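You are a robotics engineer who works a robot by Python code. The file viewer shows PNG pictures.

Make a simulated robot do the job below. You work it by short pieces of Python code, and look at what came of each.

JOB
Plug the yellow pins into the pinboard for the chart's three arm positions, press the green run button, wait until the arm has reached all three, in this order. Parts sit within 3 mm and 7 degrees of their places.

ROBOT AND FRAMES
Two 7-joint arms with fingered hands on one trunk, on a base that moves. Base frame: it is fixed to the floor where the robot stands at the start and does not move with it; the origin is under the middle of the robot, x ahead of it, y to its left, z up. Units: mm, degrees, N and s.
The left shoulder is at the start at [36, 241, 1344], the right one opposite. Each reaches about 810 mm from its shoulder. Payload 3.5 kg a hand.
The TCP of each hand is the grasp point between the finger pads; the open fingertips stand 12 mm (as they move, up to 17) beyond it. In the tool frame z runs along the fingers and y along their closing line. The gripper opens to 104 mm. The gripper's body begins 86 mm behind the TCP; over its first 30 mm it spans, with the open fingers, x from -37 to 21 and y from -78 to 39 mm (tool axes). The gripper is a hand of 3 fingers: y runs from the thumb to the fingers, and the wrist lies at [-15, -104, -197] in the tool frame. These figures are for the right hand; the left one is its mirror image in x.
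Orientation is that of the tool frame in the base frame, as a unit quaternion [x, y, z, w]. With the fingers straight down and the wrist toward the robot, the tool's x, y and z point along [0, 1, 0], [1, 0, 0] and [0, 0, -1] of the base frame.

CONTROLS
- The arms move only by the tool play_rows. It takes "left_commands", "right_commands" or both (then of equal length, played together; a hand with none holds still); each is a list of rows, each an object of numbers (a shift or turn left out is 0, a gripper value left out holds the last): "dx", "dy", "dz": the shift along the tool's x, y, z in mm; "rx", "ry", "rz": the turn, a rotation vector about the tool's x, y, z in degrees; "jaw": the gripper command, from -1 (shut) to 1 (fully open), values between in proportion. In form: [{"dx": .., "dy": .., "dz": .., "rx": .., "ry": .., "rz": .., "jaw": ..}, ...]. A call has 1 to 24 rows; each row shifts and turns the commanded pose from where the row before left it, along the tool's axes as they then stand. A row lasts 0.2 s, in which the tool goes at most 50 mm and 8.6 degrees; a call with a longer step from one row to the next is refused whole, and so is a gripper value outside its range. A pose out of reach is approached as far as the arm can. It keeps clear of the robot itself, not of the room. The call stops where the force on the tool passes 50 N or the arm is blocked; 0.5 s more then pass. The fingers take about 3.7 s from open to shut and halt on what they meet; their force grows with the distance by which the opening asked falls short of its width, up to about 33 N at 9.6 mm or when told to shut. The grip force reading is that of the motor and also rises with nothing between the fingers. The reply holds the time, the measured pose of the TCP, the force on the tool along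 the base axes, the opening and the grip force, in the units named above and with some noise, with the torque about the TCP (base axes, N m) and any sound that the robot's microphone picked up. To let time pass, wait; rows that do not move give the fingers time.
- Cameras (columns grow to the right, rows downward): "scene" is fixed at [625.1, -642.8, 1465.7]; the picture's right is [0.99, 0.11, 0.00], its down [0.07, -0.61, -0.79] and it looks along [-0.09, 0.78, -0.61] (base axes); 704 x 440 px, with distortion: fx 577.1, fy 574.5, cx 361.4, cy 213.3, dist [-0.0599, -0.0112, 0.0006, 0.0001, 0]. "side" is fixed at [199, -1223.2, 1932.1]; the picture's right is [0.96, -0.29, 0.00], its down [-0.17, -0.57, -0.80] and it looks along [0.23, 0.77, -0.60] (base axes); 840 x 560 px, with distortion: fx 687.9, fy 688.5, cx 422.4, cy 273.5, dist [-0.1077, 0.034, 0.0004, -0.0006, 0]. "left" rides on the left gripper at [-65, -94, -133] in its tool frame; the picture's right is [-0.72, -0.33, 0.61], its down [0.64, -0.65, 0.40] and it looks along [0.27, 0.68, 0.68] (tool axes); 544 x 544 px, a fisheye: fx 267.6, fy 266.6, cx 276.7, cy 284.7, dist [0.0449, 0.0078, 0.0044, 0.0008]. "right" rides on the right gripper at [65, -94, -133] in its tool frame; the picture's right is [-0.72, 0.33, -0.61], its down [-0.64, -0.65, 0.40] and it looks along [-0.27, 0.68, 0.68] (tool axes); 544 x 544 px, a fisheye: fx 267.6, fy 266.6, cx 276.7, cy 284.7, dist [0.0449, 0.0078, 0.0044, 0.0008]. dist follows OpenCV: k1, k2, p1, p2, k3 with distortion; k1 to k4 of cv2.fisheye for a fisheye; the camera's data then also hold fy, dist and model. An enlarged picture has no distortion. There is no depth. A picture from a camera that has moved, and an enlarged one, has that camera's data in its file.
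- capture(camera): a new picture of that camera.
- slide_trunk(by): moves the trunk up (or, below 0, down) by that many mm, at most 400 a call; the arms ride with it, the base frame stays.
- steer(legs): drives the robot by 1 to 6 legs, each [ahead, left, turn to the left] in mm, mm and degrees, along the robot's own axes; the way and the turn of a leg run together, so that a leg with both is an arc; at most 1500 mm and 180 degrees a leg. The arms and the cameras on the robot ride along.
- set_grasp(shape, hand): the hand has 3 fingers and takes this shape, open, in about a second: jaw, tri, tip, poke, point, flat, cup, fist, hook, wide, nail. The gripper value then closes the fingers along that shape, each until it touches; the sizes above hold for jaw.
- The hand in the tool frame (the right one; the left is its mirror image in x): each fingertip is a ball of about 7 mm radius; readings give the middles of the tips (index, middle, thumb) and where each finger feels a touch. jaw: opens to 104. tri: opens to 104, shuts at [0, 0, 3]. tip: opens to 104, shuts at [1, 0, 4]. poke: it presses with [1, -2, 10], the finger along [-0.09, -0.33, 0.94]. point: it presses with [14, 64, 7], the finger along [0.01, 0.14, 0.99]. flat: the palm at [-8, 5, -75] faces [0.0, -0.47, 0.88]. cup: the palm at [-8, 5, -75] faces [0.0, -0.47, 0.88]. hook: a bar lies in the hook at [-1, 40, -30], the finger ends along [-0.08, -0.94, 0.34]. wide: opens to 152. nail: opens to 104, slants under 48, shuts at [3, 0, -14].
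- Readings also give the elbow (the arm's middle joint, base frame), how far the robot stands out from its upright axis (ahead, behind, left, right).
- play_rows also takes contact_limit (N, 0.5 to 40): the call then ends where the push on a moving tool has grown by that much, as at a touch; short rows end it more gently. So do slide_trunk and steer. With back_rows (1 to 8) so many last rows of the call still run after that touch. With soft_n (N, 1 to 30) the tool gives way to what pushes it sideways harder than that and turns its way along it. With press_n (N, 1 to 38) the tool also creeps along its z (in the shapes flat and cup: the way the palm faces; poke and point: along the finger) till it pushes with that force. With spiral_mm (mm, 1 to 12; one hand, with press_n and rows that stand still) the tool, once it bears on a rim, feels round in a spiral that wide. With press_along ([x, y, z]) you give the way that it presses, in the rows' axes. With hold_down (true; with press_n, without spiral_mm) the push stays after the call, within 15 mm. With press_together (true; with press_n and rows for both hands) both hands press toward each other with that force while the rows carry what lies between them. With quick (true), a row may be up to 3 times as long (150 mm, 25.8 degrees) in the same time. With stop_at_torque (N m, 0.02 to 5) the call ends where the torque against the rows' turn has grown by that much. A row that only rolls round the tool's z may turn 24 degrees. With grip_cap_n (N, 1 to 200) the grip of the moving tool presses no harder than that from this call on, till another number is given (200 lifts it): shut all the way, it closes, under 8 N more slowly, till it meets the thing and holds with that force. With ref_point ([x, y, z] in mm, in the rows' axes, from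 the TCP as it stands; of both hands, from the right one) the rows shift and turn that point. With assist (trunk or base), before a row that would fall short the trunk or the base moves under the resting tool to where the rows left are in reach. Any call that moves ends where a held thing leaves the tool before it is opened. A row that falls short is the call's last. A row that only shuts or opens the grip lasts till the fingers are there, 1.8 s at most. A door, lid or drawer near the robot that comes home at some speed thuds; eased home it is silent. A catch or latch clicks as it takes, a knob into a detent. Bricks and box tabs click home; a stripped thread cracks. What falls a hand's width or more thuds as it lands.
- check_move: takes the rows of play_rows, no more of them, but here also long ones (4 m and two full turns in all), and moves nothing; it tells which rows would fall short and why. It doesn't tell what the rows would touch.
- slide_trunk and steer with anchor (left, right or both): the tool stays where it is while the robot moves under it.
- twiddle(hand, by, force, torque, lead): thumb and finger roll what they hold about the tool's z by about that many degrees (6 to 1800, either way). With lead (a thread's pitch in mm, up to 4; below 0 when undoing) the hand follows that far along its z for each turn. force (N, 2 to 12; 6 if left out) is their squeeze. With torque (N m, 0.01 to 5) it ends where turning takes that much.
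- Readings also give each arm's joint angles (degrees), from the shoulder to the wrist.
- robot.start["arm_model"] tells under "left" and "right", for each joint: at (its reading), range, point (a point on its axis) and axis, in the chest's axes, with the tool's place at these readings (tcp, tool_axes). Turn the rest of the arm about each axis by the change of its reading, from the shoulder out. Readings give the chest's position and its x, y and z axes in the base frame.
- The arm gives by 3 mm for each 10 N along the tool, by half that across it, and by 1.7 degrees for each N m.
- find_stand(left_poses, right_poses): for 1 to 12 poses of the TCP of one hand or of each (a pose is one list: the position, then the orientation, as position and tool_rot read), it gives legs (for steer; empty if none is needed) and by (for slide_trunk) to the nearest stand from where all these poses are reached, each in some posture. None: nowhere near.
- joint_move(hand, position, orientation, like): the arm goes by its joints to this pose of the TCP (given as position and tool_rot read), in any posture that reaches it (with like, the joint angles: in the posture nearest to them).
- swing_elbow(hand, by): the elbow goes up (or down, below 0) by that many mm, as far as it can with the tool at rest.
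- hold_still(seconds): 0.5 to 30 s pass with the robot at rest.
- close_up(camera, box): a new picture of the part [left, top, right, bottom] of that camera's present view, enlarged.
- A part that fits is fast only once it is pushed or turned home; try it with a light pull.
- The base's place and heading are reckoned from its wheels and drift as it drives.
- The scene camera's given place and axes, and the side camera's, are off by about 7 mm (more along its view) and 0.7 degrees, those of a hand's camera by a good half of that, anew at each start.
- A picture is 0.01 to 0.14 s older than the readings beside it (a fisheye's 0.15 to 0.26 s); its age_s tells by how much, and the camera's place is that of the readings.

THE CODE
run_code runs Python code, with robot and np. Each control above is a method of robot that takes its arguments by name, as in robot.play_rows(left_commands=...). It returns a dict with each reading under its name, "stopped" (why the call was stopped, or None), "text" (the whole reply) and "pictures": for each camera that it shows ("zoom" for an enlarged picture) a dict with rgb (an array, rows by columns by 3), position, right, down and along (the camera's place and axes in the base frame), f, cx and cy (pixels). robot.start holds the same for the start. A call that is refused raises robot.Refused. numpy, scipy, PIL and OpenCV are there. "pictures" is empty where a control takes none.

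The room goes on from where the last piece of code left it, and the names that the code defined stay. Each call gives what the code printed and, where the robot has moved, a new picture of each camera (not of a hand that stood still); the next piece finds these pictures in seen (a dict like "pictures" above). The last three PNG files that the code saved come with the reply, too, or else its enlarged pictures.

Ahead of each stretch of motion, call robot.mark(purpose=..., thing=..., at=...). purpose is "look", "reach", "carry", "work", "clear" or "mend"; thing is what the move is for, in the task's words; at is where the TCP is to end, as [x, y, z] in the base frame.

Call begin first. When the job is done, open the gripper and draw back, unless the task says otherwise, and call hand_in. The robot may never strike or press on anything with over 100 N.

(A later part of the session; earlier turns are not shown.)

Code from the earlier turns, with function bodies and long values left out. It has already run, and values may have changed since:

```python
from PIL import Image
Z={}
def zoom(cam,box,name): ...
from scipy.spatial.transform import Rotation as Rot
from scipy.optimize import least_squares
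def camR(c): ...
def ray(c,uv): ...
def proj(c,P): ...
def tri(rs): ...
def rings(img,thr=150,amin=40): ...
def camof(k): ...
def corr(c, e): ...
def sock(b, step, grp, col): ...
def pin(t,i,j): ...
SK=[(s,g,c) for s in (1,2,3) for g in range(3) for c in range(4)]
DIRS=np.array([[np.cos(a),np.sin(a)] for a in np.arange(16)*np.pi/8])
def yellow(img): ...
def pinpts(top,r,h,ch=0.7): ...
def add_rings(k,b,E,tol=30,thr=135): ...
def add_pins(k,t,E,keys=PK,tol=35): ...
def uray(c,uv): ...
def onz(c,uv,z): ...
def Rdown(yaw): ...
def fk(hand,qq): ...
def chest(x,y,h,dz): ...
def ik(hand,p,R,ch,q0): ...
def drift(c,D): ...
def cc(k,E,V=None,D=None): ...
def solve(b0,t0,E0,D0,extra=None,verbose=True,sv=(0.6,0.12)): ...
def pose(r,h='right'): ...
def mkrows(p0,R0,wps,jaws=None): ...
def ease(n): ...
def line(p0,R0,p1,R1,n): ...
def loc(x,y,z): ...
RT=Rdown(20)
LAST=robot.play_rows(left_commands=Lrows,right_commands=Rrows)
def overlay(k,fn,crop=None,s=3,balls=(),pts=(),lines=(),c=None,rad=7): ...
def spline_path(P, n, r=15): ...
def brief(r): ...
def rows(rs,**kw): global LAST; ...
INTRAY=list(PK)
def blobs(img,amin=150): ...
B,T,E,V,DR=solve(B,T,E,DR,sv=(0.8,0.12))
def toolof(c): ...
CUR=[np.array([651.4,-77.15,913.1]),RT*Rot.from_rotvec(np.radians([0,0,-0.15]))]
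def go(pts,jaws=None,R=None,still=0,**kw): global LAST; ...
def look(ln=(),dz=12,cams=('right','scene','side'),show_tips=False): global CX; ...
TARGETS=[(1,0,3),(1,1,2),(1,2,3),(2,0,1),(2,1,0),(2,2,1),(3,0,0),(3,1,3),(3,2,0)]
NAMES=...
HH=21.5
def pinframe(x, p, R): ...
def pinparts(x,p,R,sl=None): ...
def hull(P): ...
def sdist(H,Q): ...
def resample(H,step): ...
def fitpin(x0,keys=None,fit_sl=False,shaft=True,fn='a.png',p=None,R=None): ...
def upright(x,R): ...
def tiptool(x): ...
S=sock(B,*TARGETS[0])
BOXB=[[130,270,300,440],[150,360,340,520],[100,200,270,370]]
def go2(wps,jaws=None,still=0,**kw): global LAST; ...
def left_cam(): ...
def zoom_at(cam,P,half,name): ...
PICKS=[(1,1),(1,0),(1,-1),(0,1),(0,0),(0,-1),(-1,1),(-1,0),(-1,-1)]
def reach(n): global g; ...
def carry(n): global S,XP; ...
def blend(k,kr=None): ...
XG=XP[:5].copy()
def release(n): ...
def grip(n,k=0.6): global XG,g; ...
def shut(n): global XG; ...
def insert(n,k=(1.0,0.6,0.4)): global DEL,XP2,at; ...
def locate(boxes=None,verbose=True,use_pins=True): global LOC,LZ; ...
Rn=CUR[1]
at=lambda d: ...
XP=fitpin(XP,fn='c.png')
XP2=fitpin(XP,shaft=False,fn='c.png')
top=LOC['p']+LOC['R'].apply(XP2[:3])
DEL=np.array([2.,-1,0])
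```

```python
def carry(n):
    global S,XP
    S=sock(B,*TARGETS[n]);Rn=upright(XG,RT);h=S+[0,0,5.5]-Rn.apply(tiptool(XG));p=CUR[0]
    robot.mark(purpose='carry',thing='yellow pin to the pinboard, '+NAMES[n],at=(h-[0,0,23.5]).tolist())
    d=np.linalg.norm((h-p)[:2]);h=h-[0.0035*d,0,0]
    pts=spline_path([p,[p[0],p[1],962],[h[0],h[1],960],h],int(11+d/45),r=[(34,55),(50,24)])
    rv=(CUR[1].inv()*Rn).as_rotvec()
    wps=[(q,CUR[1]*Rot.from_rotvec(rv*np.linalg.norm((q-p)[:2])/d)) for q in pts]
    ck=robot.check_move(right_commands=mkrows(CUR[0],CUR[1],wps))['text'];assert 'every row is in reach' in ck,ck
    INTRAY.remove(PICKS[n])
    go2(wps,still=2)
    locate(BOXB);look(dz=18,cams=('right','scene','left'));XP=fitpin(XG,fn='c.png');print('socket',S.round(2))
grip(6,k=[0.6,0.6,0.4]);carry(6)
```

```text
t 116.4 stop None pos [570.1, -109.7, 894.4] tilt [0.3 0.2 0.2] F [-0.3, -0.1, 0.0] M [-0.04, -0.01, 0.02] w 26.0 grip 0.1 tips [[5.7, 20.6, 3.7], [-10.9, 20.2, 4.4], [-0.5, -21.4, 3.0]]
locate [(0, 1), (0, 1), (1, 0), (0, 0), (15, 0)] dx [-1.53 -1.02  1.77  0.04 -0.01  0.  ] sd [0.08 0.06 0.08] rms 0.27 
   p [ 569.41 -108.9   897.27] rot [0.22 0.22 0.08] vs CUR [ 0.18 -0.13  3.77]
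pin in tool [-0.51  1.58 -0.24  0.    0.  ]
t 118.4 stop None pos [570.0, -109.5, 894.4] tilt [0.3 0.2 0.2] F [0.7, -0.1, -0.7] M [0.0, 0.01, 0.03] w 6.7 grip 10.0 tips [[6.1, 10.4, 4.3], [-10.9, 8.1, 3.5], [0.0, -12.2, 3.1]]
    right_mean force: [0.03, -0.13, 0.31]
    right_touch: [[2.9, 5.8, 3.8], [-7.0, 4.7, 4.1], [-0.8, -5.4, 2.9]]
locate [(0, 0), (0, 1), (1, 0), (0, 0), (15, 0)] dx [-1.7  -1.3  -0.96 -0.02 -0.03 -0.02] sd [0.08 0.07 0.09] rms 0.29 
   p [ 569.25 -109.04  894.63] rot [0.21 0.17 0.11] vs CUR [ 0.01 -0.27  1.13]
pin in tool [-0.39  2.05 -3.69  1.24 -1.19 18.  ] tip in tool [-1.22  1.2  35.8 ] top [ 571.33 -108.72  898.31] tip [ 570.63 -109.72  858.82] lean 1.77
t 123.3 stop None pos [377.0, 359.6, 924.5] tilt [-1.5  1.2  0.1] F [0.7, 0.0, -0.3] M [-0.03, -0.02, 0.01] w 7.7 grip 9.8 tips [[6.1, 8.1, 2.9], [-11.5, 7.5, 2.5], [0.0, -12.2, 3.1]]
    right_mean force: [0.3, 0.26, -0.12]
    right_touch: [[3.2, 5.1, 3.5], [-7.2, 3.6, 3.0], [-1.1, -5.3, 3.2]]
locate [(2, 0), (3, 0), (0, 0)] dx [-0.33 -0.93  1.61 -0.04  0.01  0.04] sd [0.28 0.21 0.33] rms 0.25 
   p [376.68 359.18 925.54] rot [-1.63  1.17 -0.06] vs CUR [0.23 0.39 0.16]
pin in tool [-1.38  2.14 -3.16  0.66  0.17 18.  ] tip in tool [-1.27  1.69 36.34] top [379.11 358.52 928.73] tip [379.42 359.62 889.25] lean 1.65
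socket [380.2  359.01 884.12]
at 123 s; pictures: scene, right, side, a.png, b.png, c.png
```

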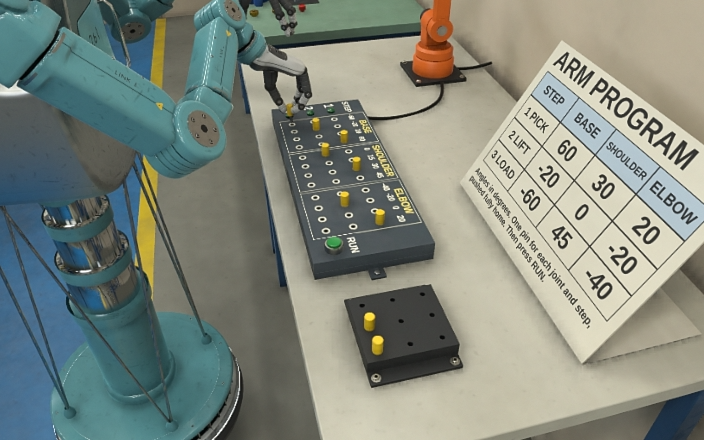

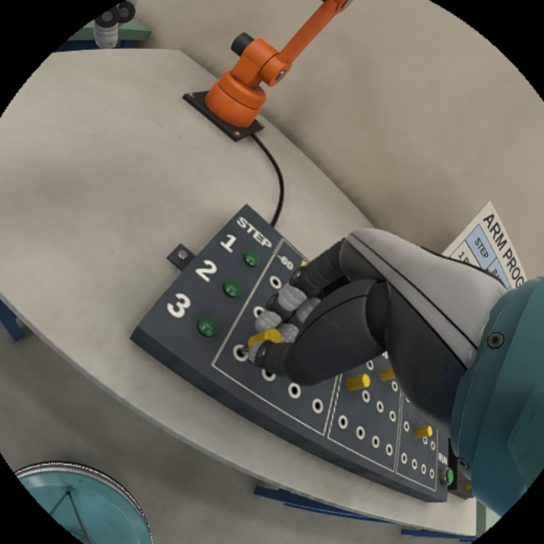

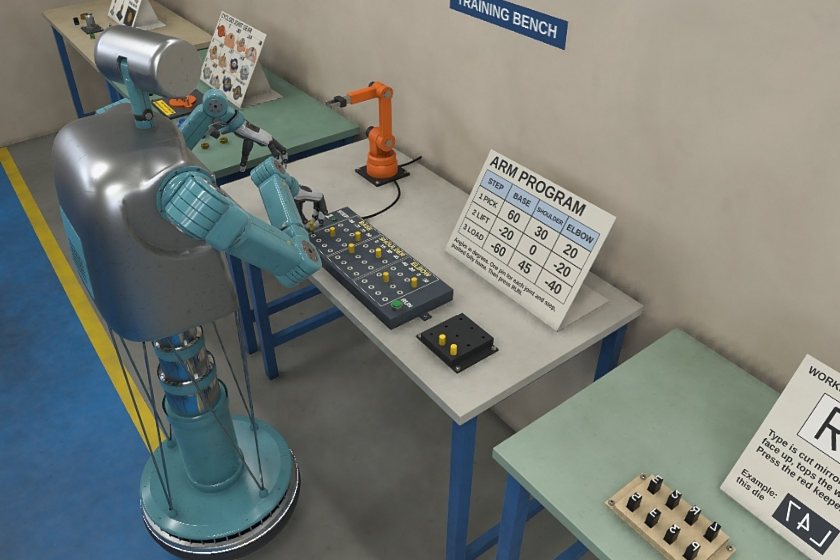

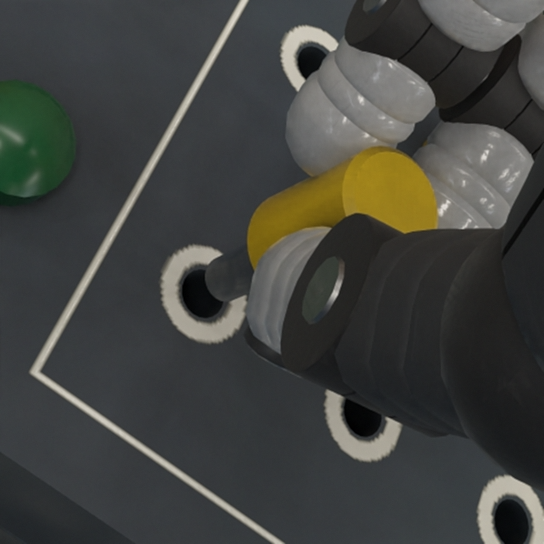

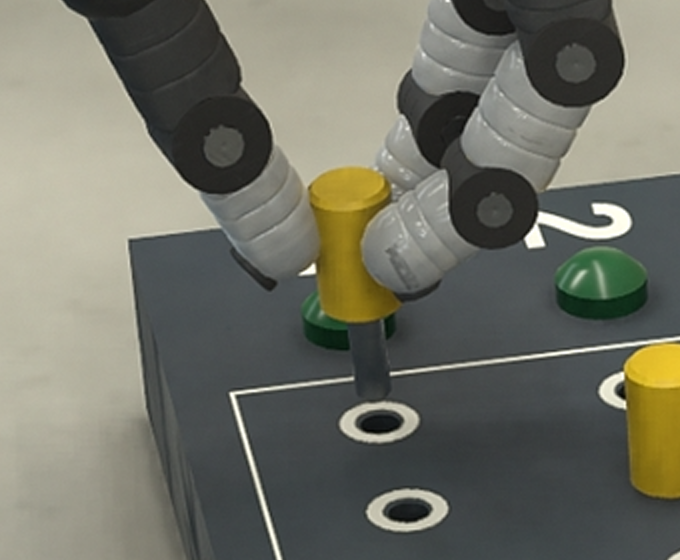

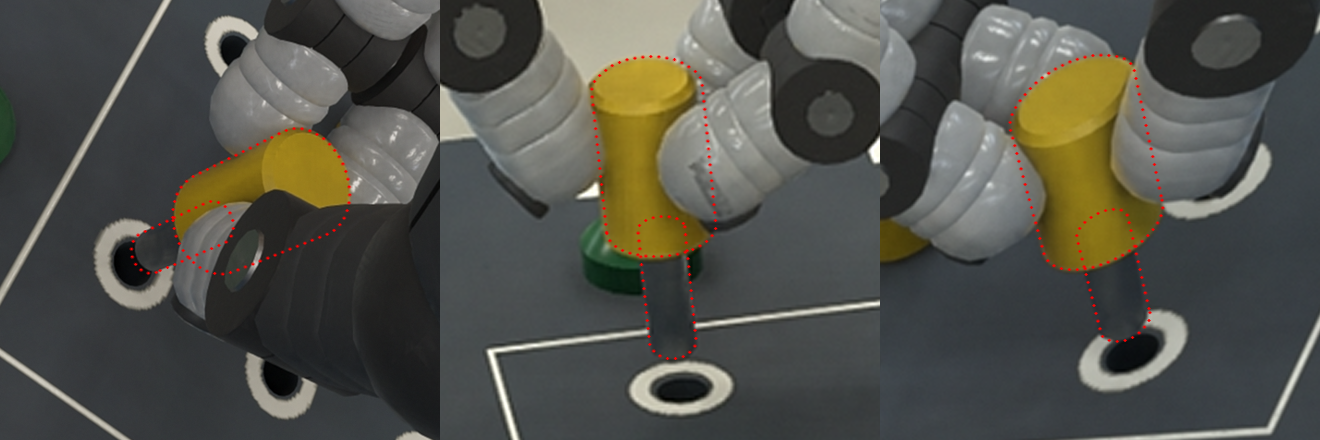

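```python
BOXB=[[130,270,300,440],[200,350,380,500],[120,200,290,370]]
def insert(n):
    global at,DEL,XP2,XP
    before=CUR[0].copy();blend([0.9,0.8,0.5],0.4)
    Rn=upright(XP,CUR[1]);at=lambda d:S+[0,0,d]-Rn.apply(tiptool(XP))
    assert np.linalg.norm((at(0)-CUR[0])[:2])<7
    robot.mark(purpose='work',thing='yellow pin plugged fully home, '+NAMES[n],at=at(-18).tolist())
    go2([(at(d),Rn) for d in (3.2,1.3)],still=1,contact_limit=5)
    locate(BOXB);look(dz=18,cams=('right','scene','left'));XP=fitpin(XP,fn='c.png')
    assert not LAST['stopped']
    blend([0.8,0.8,0.3],0);Rn=CUR[1];DEL=CUR[0]-before
    assert np.linalg.norm((at(0)-CUR[0])[:2])<2.5
    go2([(at(d),Rn) for d in (0.5,-1.5,-4,-8,-12.5,-16.5,-19,-20.5)],still=2,contact_limit=8)
    locate(BOXB);look(dz=18,cams=('right','scene','left'));XP2=fitpin(XP,shaft=False,fn='c.png')
    top=LOC['p']+LOC['R'].apply(XP2[:3])
    assert top[2]-S[2]<HH+1.0 and np.linalg.norm((top-S)[:2])<2.5
insert(6);release(6);reach(7);look();Image.open('d.png').save('c.png')
```

```text
t 124.1 stop None pos [376.7, 358.0, 919.8] tilt [-0.9 -0.1  0. ] F [-0.5, 0.0, 0.0] M [-0.01, 0.04, -0.05] w 7.7 grip 9.5 tips [[6.1, 8.1, 2.9], [-11.5, 7.5, 2.5], [0.0, -12.2, 3.1]]
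    right_touch: [[3.0, 6.4, 3.7], [-7.6, 4.4, 3.2], [-0.4, -6.3, 2.9]]
locate [(2, 0), (8, 0), (1, 0)] dx [ 0.07  1.21  1.7  -0.04  0.08  0.05] sd [0.2  0.14 0.24] rms 0.45 
   p [377.58 359.39 921.89] rot [-0.72 -0.05  0.02] vs CUR [-0.16 -0.19  0.16]
pin in tool [-1.45  2.03 -3.36  1.4   0.94 18.  ] tip in tool [-0.8   1.07 36.12] top [379.95 358.71 925.28] tip [379.3  359.13 885.78] lean 1.12
t 126.3 stop None pos [378.8, 358.8, 902.1] tilt [-0.8  0.1 -0.1] F [-0.7, -0.2, 6.0] M [-0.01, 0.0, 0.01] w 7.0 grip 14.1 tips [[6.1, 8.1, 2.9], [-11.9, 6.7, 2.6], [-0.9, -11.3, 1.8]]
    right_mean force: [-0.97, -0.15, 5.39]
    right_touch: [[3.1, 5.6, 2.9], [-7.7, 3.8, 3.1], [-1.8, -5.7, 2.6]]
locate [(0, 0), (5, 0), (0, 0)] dx [-0.36  0.05  1.04 -0.02 -0.02  0.01] sd [0.45 0.4  0.51] rms 0.22 
   p [379.17 358.73 900.76] rot [-0.93  0.07 -0.1 ] vs CUR [ 0.67 -0.62  1.03]
pin in tool [-0.54  1.45 -4.95  0.76 -0.51 18.  ] tip in tool [-0.9   0.92 34.55] top [380.64 358.69 905.73] tip [380.86 358.44 866.23] lean 0.48
t 127.8 stop None pos [378.8, 358.7, 902.1] tilt [-0.7  0.  -0.1] F [-0.2, -0.2, -0.2] M [0.02, -0.02, 0.02] w 26.0 grip 0.1 tips [[6.0, 20.4, 4.2], [-10.6, 20.2, 3.2], [0.1, -20.4, 3.0]]
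locate [(0, 0), (5, 0), (0, 0)] dx [-0.34  0.12  0.35 -0.01  0.01  0.04] sd [0.46 0.4  0.51] rms 0.31 
   p [378.5  359.3  901.04] rot [-0.82  0.07 -0.09] vs CUR [ 0.59  0.26 -2.48]
pin in tool [-1.32  1.84 -4.69  0.95  0.11 18.  ] tip in tool [-1.24  1.19 34.8 ] top [380.62 358.66 905.76] tip [380.49 358.74 866.26] lean 0.22
t 132.4 stop None pos [584.9, -148.0, 912.7] tilt [ 0.1  0.1 -0.2] F [0.2, 0.2, -0.1] M [-0.01, -0.02, -0.01] w 26.3 grip 0.1 tips [[6.0, 20.4, 4.2], [-10.6, 20.2, 3.2], [0.1, -20.4, 3.0]]
    right_mean force: [-0.21, -0.1, 0.13]
locate [(0, 1), (0, 1), (0, 0), (0, 0), (12, 0)] dx [-0.26  0.01  1.67  0.01  0.02 -0.04] sd [0.14 0.08 0.16] rms 0.2 
   p [ 583.85 -147.    912.79] rot [ 0.06  0.09 -0.21] vs CUR [ 0.86 -0.68 -0.71]
pin in tool [ 0.21  1.15 15.29]
at 132 s; pictures: scene, right, side, a.png, b.png, c.png
```

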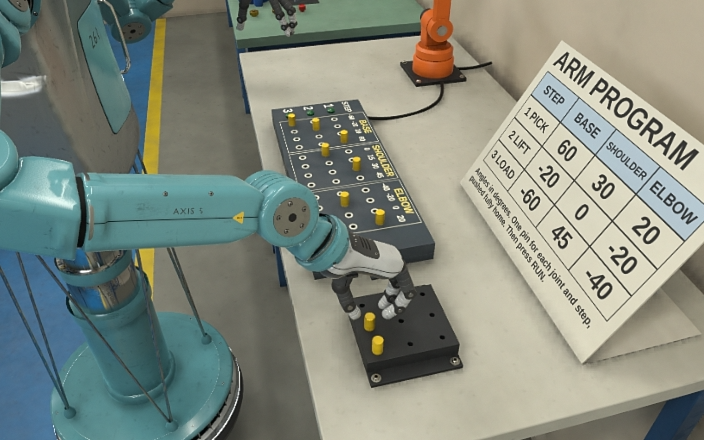

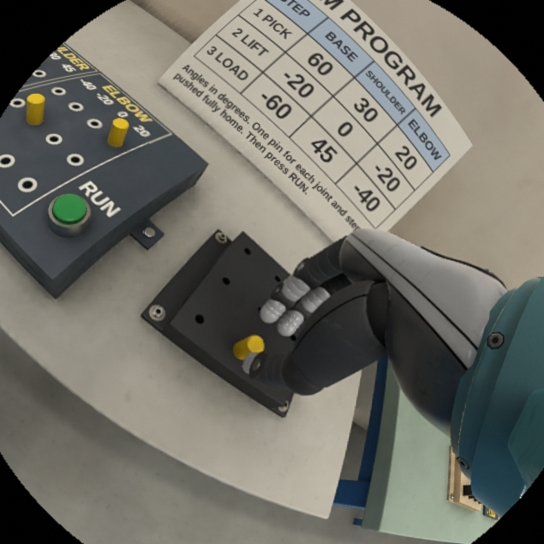

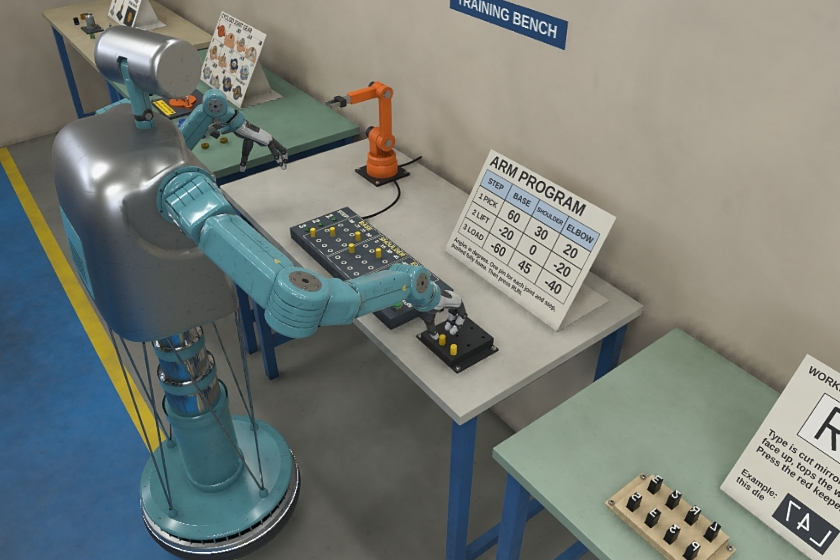

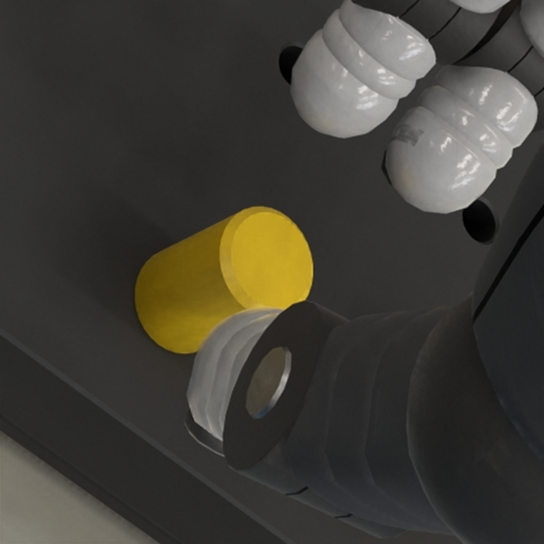

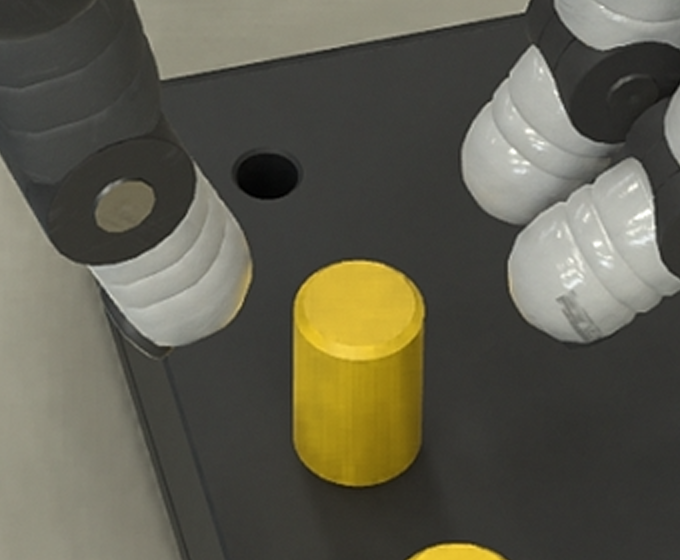

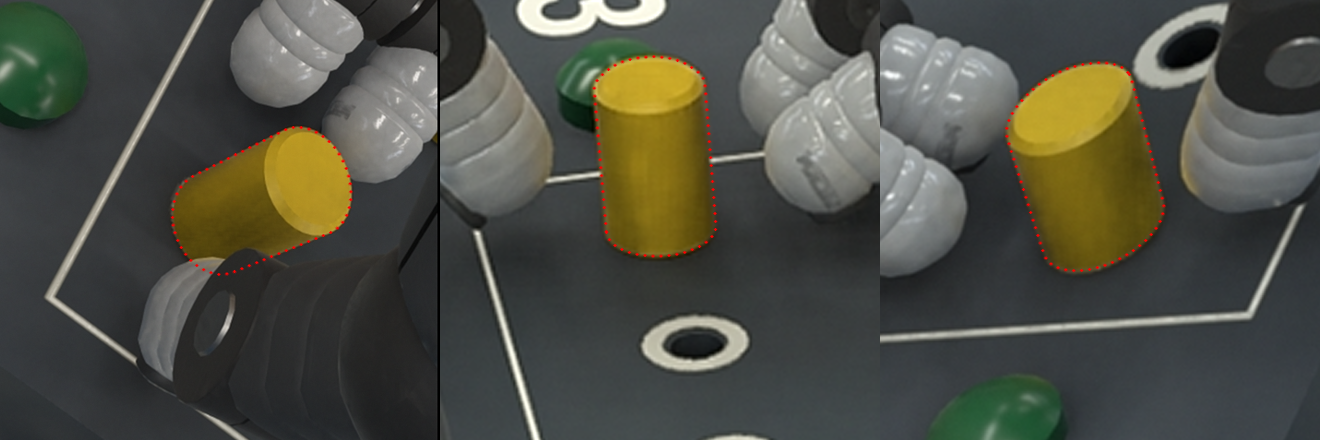

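```python
grip(7,k=[0.6,0.5,0.4]);carry(7)
```

```text
t 133.8 stop None pos [581.7, -146.7, 892.1] tilt [ 0.1 -0.1 -0.2] F [0.2, -0.7, -0.5] M [-0.03, -0.01, 0.01] w 26.3 grip 0.0 tips [[6.0, 20.4, 4.2], [-10.6, 20.2, 3.2], [0.1, -20.4, 3.0]]
locate [(0, 1), (0, 0), (0, 0), (0, 0), (11, 0)] dx [-0.87 -1.34 -0.11  0.02  0.06  0.01] sd [0.12 0.1  0.15] rms 0.31 
   p [ 582.04 -145.74  892.62] rot [ 0.02  0.04 -0.23] vs CUR [-0.95  0.58 -0.88]
pin in tool [-1.57  2.39 -4.88  0.    0.  ]
t 135.7 stop None pos [581.6, -146.5, 892.4] tilt [ 0.2  0.  -0.2] F [-0.2, -0.4, -0.1] M [0.01, 0.01, 0.02] w 7.2 grip 10.0 tips [[5.6, 10.8, 2.9], [-10.7, 11.3, 3.2], [0.0, -8.9, 3.7]]
    right_mean force: [-0.2, -0.05, -0.02]
    right_touch: [[1.9, 7.4, 3.5], [-8.0, 6.8, 3.1], [-1.0, -4.4, 2.8]]
locate [(0, 0), (0, 0), (0, 0), (0, 0), (10, 0)] dx [-0.74 -1.24 -0.72 -0.02  0.04 -0.  ] sd [0.23 0.3  0.5 ] rms 0.27 
   p [ 582.05 -145.52  892.39] rot [ 0.03  0.01 -0.2 ] vs CUR [-0.94  0.8  -1.12]
pin in tool [-2.81  4.88 -5.67  4.86  1.01 18.  ] tip in tool [-2.11  1.53 33.68] top [ 587.61 -146.47  898.05] tip [ 584.2  -146.97  858.7 ] lean 5.0
t 139.7 stop None pos [447.0, 154.0, 921.6] tilt [-5.3 -0.9  0. ] F [-0.2, -0.7, -0.3] M [0.0, -0.01, -0.02] w 6.8 grip 14.2 tips [[6.1, 8.3, 3.0], [-10.4, 11.0, 4.2], [0.0, -8.9, 3.7]]
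    right_mean force: [-0.19, 0.05, -0.11]
    right_touch: [[2.6, 6.0, 3.0], [-8.4, 8.3, 3.4], [-0.8, -4.1, 3.6]]
locate [(5, 0), (5, 0), (9, 0)] dx [-0.04  1.37 -0.34 -0.03  0.04  0.01] sd [0.09 0.07 0.12] rms 0.63 
   p [448.21 155.29 920.98] rot [-5.21 -1.09 -0.1 ] vs CUR [-0.93 -0.06 -1.99]
pin in tool [-2.79  4.31 -5.66  2.89  1.16 18.  ] tip in tool [-1.99  2.32 33.78] top [452.68 154.07 927.06] tip [454.16 154.66 887.59] lean 2.32
socket [455.28 154.29 884.12]
at 140 s; pictures: scene, right, side, a.png, b.png, c.png
```

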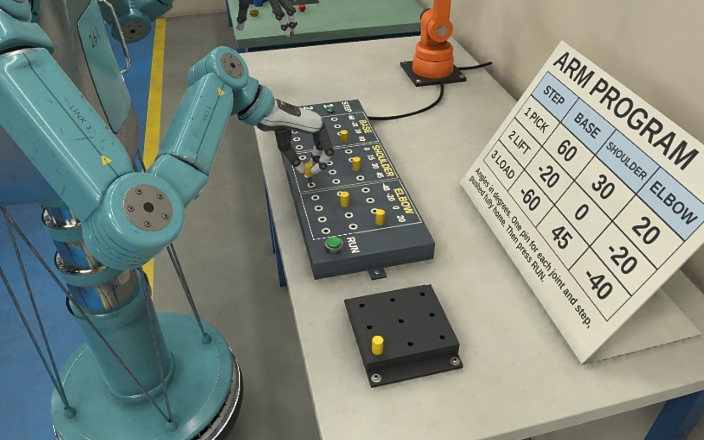

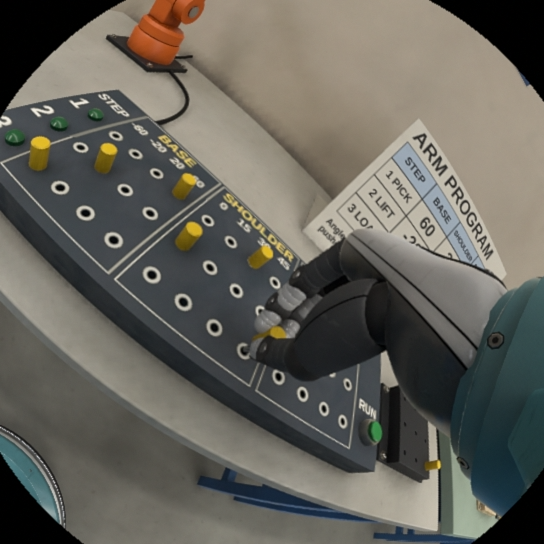

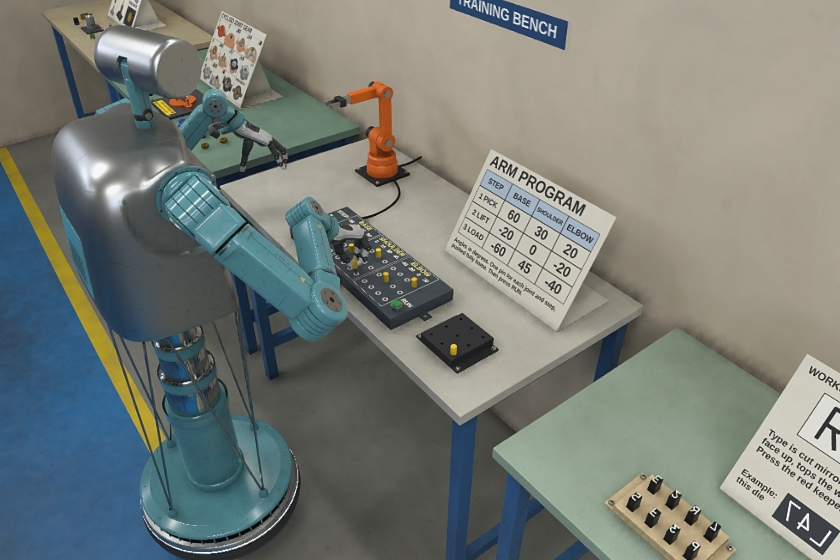

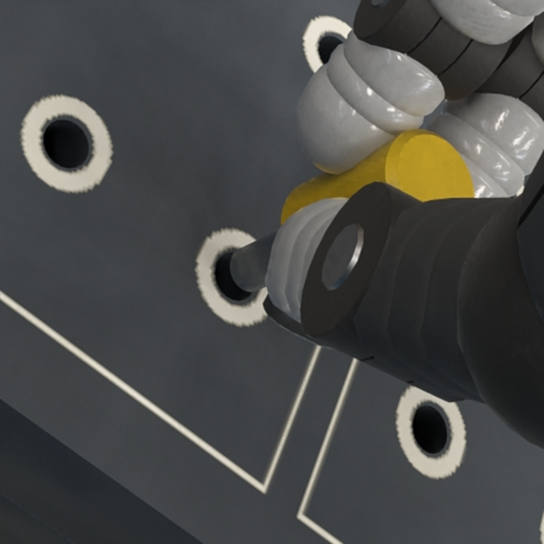

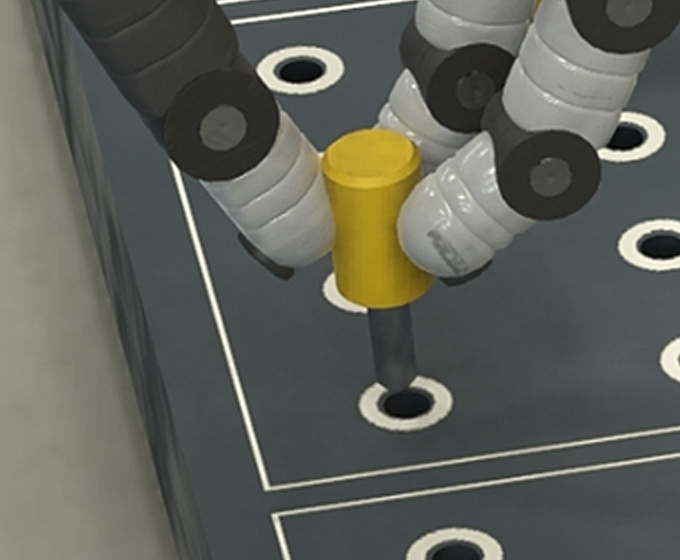

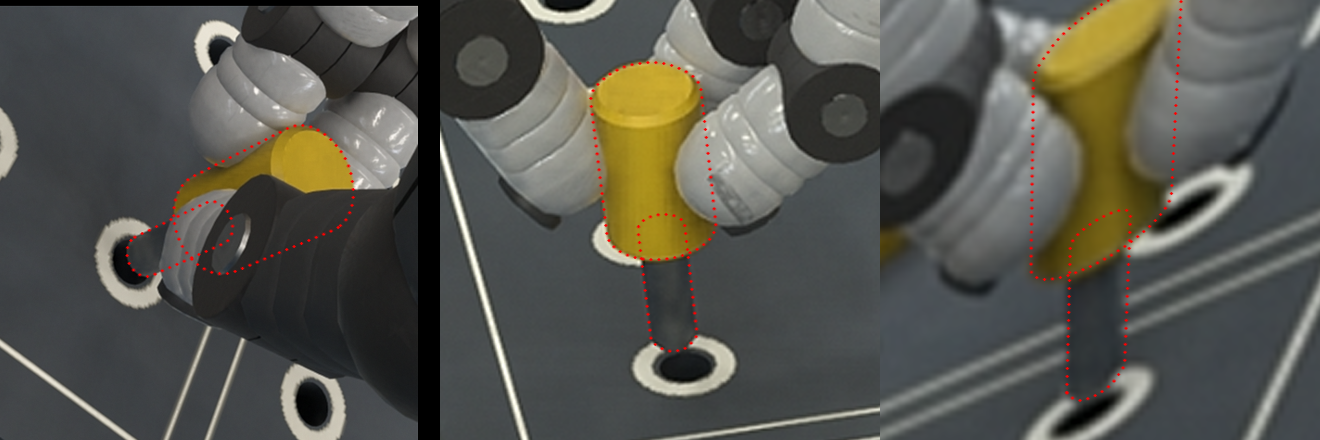

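```python
blend([0,0,0.6],0)
insert(7);release(7);reach(8);look();Image.open('d.png').save('c.png')
```

```text
t 140.5 stop None pos [453.3, 154.1, 919.1] tilt [-2.9 -0.9 -0.1] F [0.1, -0.7, 0.2] M [0.0, 0.01, 0.01] w 6.8 grip 13.7 tips [[6.1, 8.3, 3.0], [-10.4, 11.0, 4.2], [0.0, -8.9, 3.7]]
    right_touch: [[3.3, 6.3, 2.5], [-8.2, 8.6, 3.1], [-1.0, -4.3, 3.1]]
locate [(6, 0), (5, 0), (9, 0)] dx [ 0.62  1.77  2.2  -0.02  0.09  0.06] sd [0.08 0.07 0.11] rms 0.73 
   p [452.38 155.59 920.27] rot [-2.9  -1.01 -0.12] vs CUR [1.8  0.17 1.27]
pin in tool [-3.19  4.73 -5.02  3.23  1.65 18.  ] tip in tool [-2.06  2.51 34.4 ] top [457.64 154.22 925.58] tip [457.28 154.55 886.08] lean 0.72
t 142.7 stop None pos [450.9, 155.6, 899.5] tilt [-2.9 -0.9 -0.1] F [0.6, -1.0, 2.6] M [0.02, 0.0, -0.01] w 7.0 grip 13.9 tips [[6.1, 8.3, 3.0], [-11.6, 11.0, 2.7], [0.0, -8.9, 3.7]]
    right_mean force: [0.07, -0.47, 2.49]
    right_touch: [[1.2, 5.3, 2.3], [-8.3, 7.4, 3.3], [-0.9, -4.3, 3.6]]
locate [(3, 0), (4, 0), (7, 0)] dx [-1.35 -0.03 -0.58 -0.01  0.03  0.09] sd [0.09 0.06 0.13] rms 0.46 
   p [450.01 155.95 899.69] rot [-2.94 -0.96 -0.12] vs CUR [-0.34  0.53  1.89]
pin in tool [-2.83  4.31 -5.83  2.76  0.3  18.  ] tip in tool [-2.62  2.41 33.62] top [454.7  154.76 905.78] tip [454.98 154.38 866.28] lean 0.68
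t 144.2 stop None pos [450.8, 155.6, 899.4] tilt [-2.9 -0.9 -0.1] F [-0.3, 0.0, 0.3] M [0.0, -0.03, -0.03] w 26.5 grip 0.0 tips [[5.5, 20.3, 4.5], [-10.9, 19.5, 4.3], [0.2, -20.4, 3.1]]
locate [(3, 0), (3, 0), (7, 0)] dx [-1.41 -0.16 -0.57 -0.03  0.05  0.08] sd [0.1  0.06 0.14] rms 0.44 
   p [449.87 155.87 899.54] rot [-2.88 -0.99 -0.12] vs CUR [ 0.96  0.56 -1.46]
pin in tool [-3.3   4.54 -5.98  2.96  0.93 18.  ] tip in tool [-2.66  2.5  33.46] top [454.95 154.33 905.8 ] tip [454.9  154.27 866.3 ] lean 0.11
t 148.1 stop None pos [596.1, -185.1, 913.2] tilt [-0.1 -0.1  0.3] F [-0.1, 0.1, -0.6] M [0.02, 0.02, 0.01] w 26.7 grip 0.0 tips [[5.5, 20.3, 4.5], [-10.9, 19.5, 4.3], [0.2, -20.4, 3.1]]
    right_mean force: [0.21, 0.1, -0.27]
locate [(0, 1), (0, 1), (0, 0), (0, 0), (9, 0)] dx [-0.67  0.26  0.82  0.02 -0.03  0.06] sd [0.17 0.09 0.19] rms 0.23 
   p [ 596.18 -184.58  913.84] rot [-0.05 -0.07  0.18] vs CUR [-0.57 -0.72  0.34]
pin in tool [-0.19  2.47 16.34]
at 148 s; pictures: scene, right, side, a.png, b.png, c.png
```

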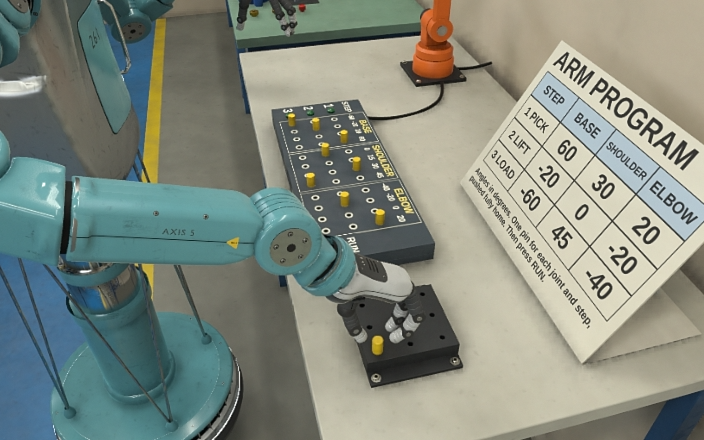

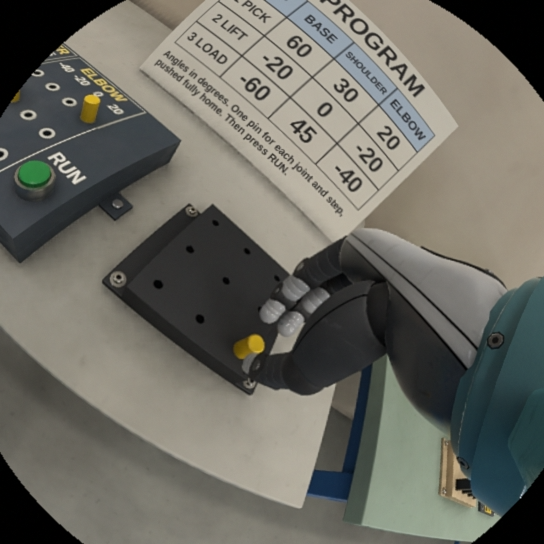

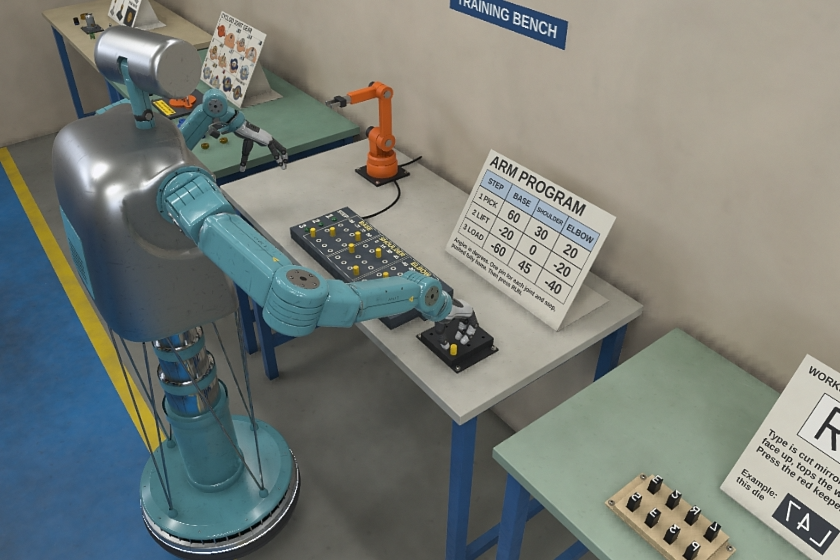

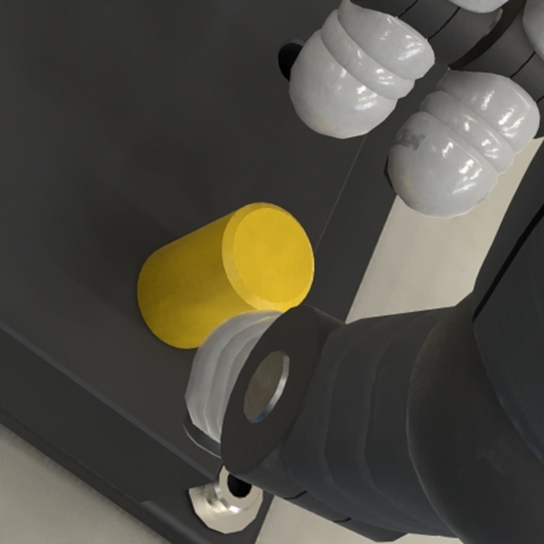

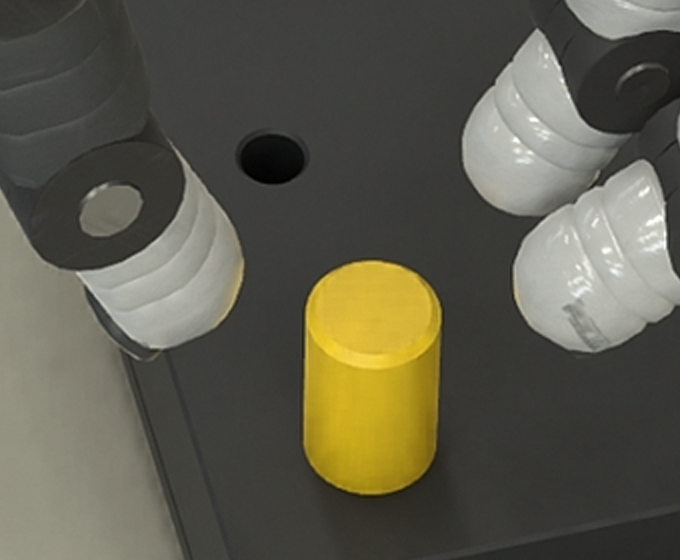

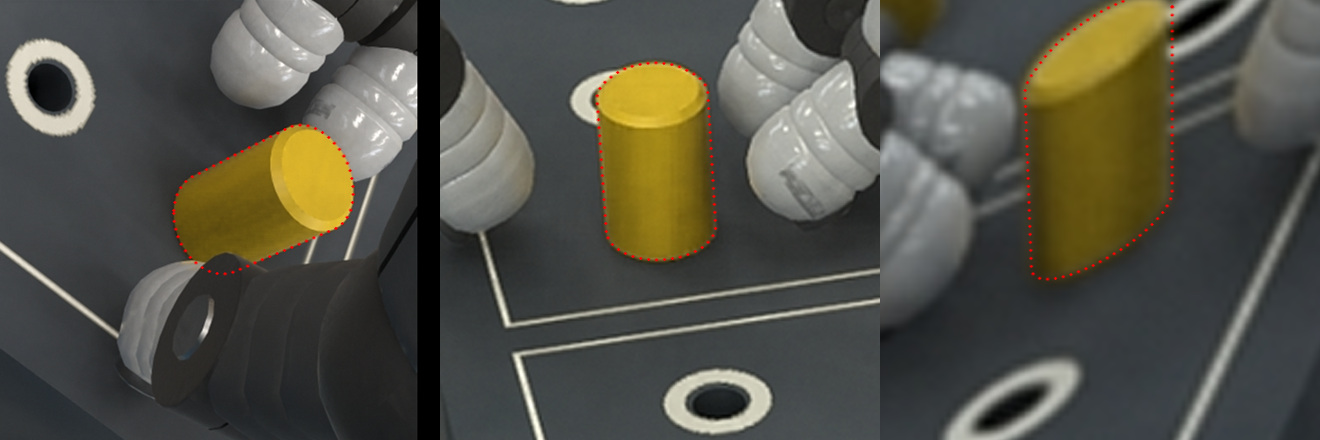

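```python
grip(8,k=[0.5,0.35,0.4]);carry(8)
```

```text
t 149.3 stop None pos [597.9, -185.0, 893.2] tilt [0.  0.  0.3] F [0.1, -0.5, 0.5] M [-0.02, -0.02, 0.01] w 26.7 grip 0.0 tips [[5.5, 20.3, 4.5], [-10.9, 19.5, 4.3], [0.2, -20.4, 3.1]]
locate [(0, 1), (0, 0), (0, 0), (0, 0), (7, 0)] dx [-0.48 -0.43  3.93  0.01 -0.   -0.01] sd [0.16 0.11 0.19] rms 0.29 
   p [ 596.99 -184.01  895.25] rot [-0.01 -0.    0.23] vs CUR [ 0.24 -0.15  1.74]
pin in tool [-0.47  1.53 -2.26  0.    0.  ]
t 151.1 stop None pos [597.4, -185.4, 892.9] tilt [ 0.  -0.2  0.3] F [-1.1, -0.2, 0.3] M [0.01, 0.0, -0.03] w 7.5 grip 9.8 tips [[6.5, 11.4, 2.8], [-10.9, 8.9, 4.7], [0.1, -10.5, 2.7]]
    right_mean force: [-0.07, -0.03, 0.09]
    right_touch: [[2.3, 7.9, 2.8], [-6.8, 6.3, 3.0], [-0.8, -4.1, 3.2]]
locate [(0, 0), (0, 0), (0, 0), (0, 0), (7, 0)] dx [-0.37  0.54  1.1   0.05 -0.01  0.01] sd [0.26 0.48 0.63] rms 0.32 
   p [ 596.57 -183.35  892.22] rot [-0.   -0.    0.22] vs CUR [-0.19  0.5  -1.29]
pin in tool [-0.8   4.48 -5.49  4.75  0.64 18.  ] tip in tool [-0.36  1.21 33.87] top [ 601.05 -182.59  897.71] tip [ 597.83 -183.29  858.35] lean 4.79
t 155.2 stop None pos [462.6, 118.4, 922.6] tilt [-5.4 -0.4 -0.2] F [0.5, 0.4, 0.1] M [0.03, 0.0, 0.0] w 7.5 grip 14.2 tips [[5.9, 10.6, 2.5], [-10.2, 9.3, 2.5], [0.4, -9.7, 1.9]]
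    right_mean force: [0.29, 0.01, -0.29]
    right_touch: [[3.8, 8.0, 2.4], [-6.8, 6.1, 2.7], [0.5, -4.1, 2.9]]
locate [(4, 0), (2, 0), (8, 0)] dx [-0.26 -0.91 -0.13 -0.01  0.06 -0.03] sd [0.1  0.1  0.14] rms 0.36 
   p [462.37 119.39 922.78] rot [-5.37 -0.5  -0.29] vs CUR [-0.83  1.35 -0.45]
pin in tool [-0.24  3.94 -6.1   4.22 -0.48 18.  ] tip in tool [-0.57  1.03 33.29] top [465.58 120.38 929.23] tip [466.56 120.01 889.74] lean 1.52
socket [468.33 118.7  884.12]
at 155 s; pictures: scene, right, side, a.png, b.png, c.png
```

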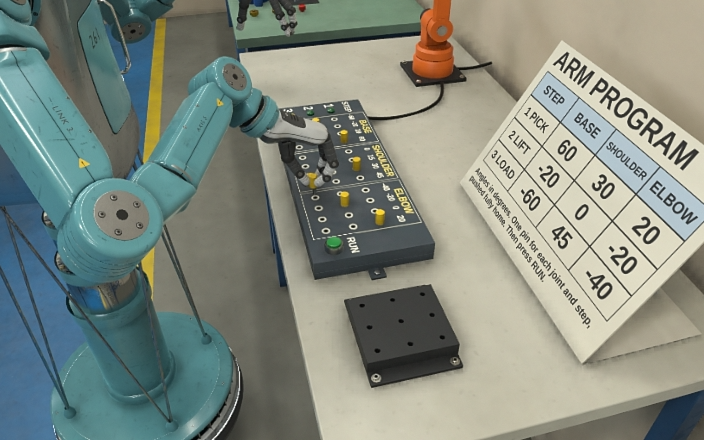

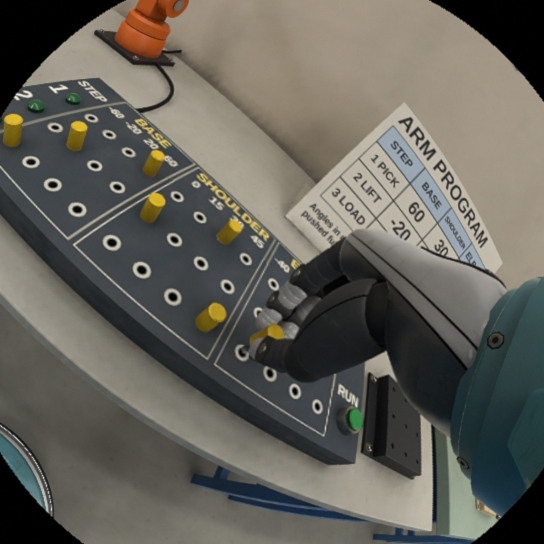

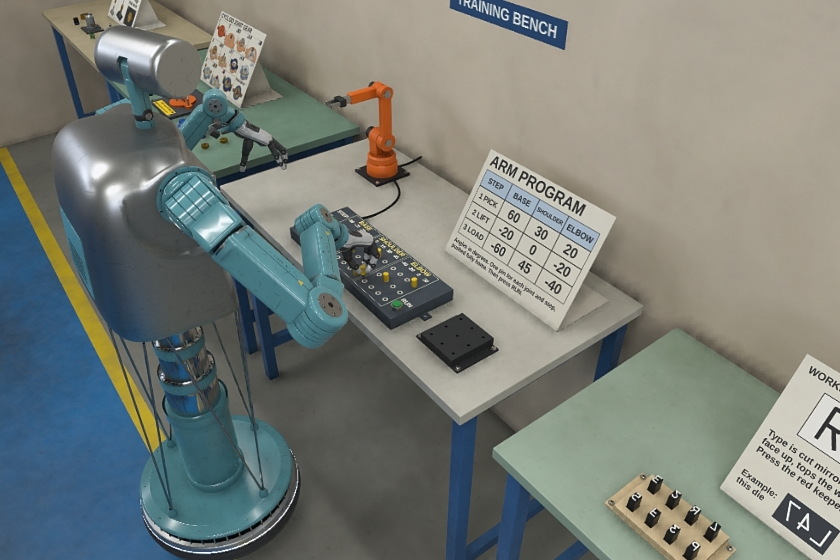

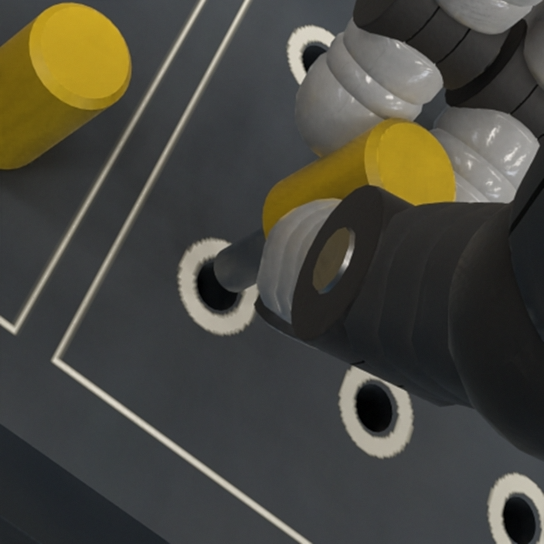

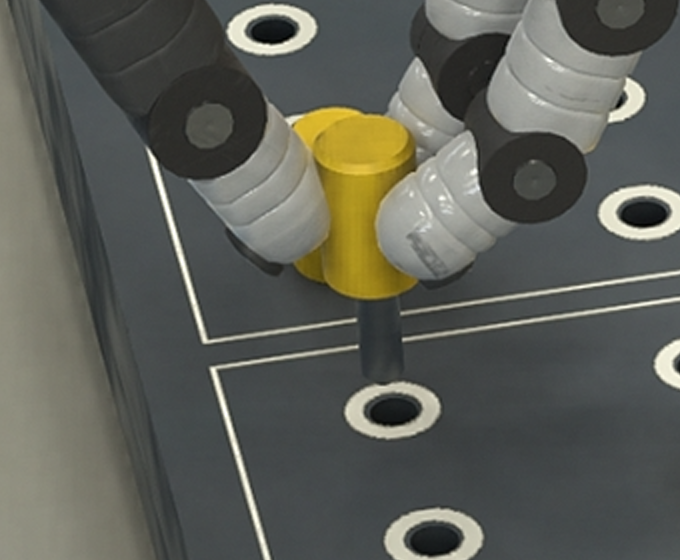

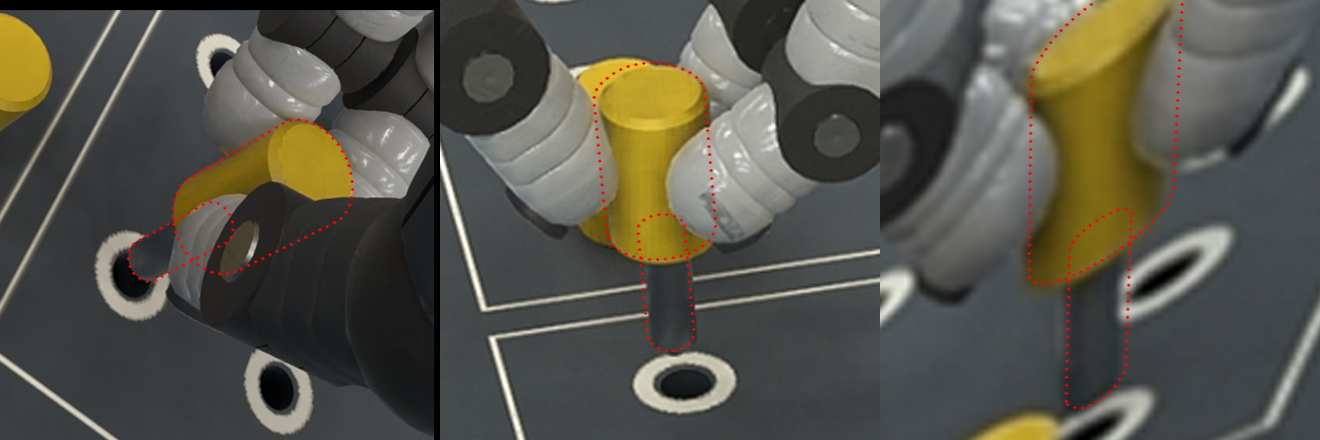

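```python
_blobs=blobs
def blobs(img,amin=150):
    out=_blobs(img,amin)
    for k in CX:
        if Z[k]['rgb'] is img:
            c=CX[k];P=sock(B,3,1,3)+[0,0,HH];ppm=c['f']/((P-c['position'])@c['along'])
            H=hull(proj(c,pinpts(P,7,HH)))
            for b in out: b['p']=b['p'][sdist(H,b['p'])>0.9*ppm]
    return [b for b in out if len(b['p'])]
XP=fitpin(XP,fn='e.png');print(S)
insert(8);release(8)
Image.open('e.png').save('b.png');Image.open('c.png').save('c.png');Image.open('d.png').save('d.png')
```

```text
pin in tool [-0.55  4.46 -5.55  4.43 -0.32 18.  ] tip in tool [-0.77  1.41 33.83] top [466.22 120.29 928.73] tip [467.03 119.97 889.24] lean 1.26
[468.32944409 118.69535737 884.11800385]
t 156.2 stop None pos [467.2, 116.8, 917.9] tilt [-4.5  0.2  0.4] F [0.6, 0.1, 0.0] M [0.0, -0.04, 0.0] w 7.5 grip 13.1 tips [[5.9, 10.6, 2.5], [-10.2, 9.3, 2.5], [0.4, -9.7, 1.9]]
    right_touch: [[3.6, 8.0, 3.0], [-7.7, 6.4, 2.7], [0.1, -4.6, 3.2]]
locate [(4, 0), (2, 0), (8, 0)] dx [ 0.14 -0.1   1.19 -0.02  0.01  0.08] sd [0.1  0.1  0.13] rms 0.36 
   p [465.35 116.54 919.04] rot [-4.5   0.22  0.27] vs CUR [ 1.   -1.32 -0.01]
pin in tool [-0.76  4.95 -5.16  4.91 -0.16 18.  ] tip in tool [-0.87  1.57 34.2 ] top [469.88 117.34 924.56] tip [469.6  117.29 885.06] lean 0.42
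t 158.4 stop None pos [464.7, 118.3, 900.4] tilt [-4.8  0.4  0.3] F [-0.7, -0.6, 5.5] M [0.0, 0.04, -0.03] w 7.6 grip 14.0 tips [[5.9, 10.6, 2.5], [-10.2, 9.3, 2.5], [0.4, -9.7, 1.9]]
    right_mean force: [-0.61, -1.05, 5.44]
    right_touch: [[4.1, 8.6, 3.2], [-6.6, 6.4, 2.8], [0.8, -4.0, 2.9]]
locate [(1, 0), (1, 0), (8, 0)] dx [-0.22  0.18 -0.75 -0.04  0.05  0.02] sd [0.13 0.09 0.16] rms 1.12 
   p [464.69 118.45 899.5 ] rot [-4.71  0.27  0.26] vs CUR [0.55 0.56 1.9 ]
pin in tool [-0.77  4.8  -5.68  5.16 -0.38 18.  ] tip in tool [-1.03  1.25 33.66] top [469.02 119.15 905.54] tip [468.75 118.98 866.05] lean 0.46
t 159.9 stop None pos [464.6, 118.3, 900.2] tilt [-4.6  0.3  0.3] F [0.4, 0.0, -0.5] M [0.03, 0.01, 0.03] w 27.2 grip 0.1 tips [[5.6, 19.5, 4.3], [-11.1, 20.5, 4.3], [-0.3, -20.2, 2.9]]
locate [(1, 0), (1, 0), (7, 0)] dx [-0.07  0.08  0.03 -0.02  0.08  0.02] sd [0.12 0.09 0.16] rms 0.42 
   p [464.64 118.61 899.01] rot [-4.51  0.24  0.22] vs CUR [ 1.47  0.1  -2.68]
pin in tool [-0.84  4.6  -6.41  4.8  -0.17 18.  ] tip in tool [-0.96  1.29 32.95] top [468.77 119.17 905.77] tip [468.56 119.15 866.27] lean 0.31
at 160 s; pictures: scene, right, side, b.png, c.png, d.png
```

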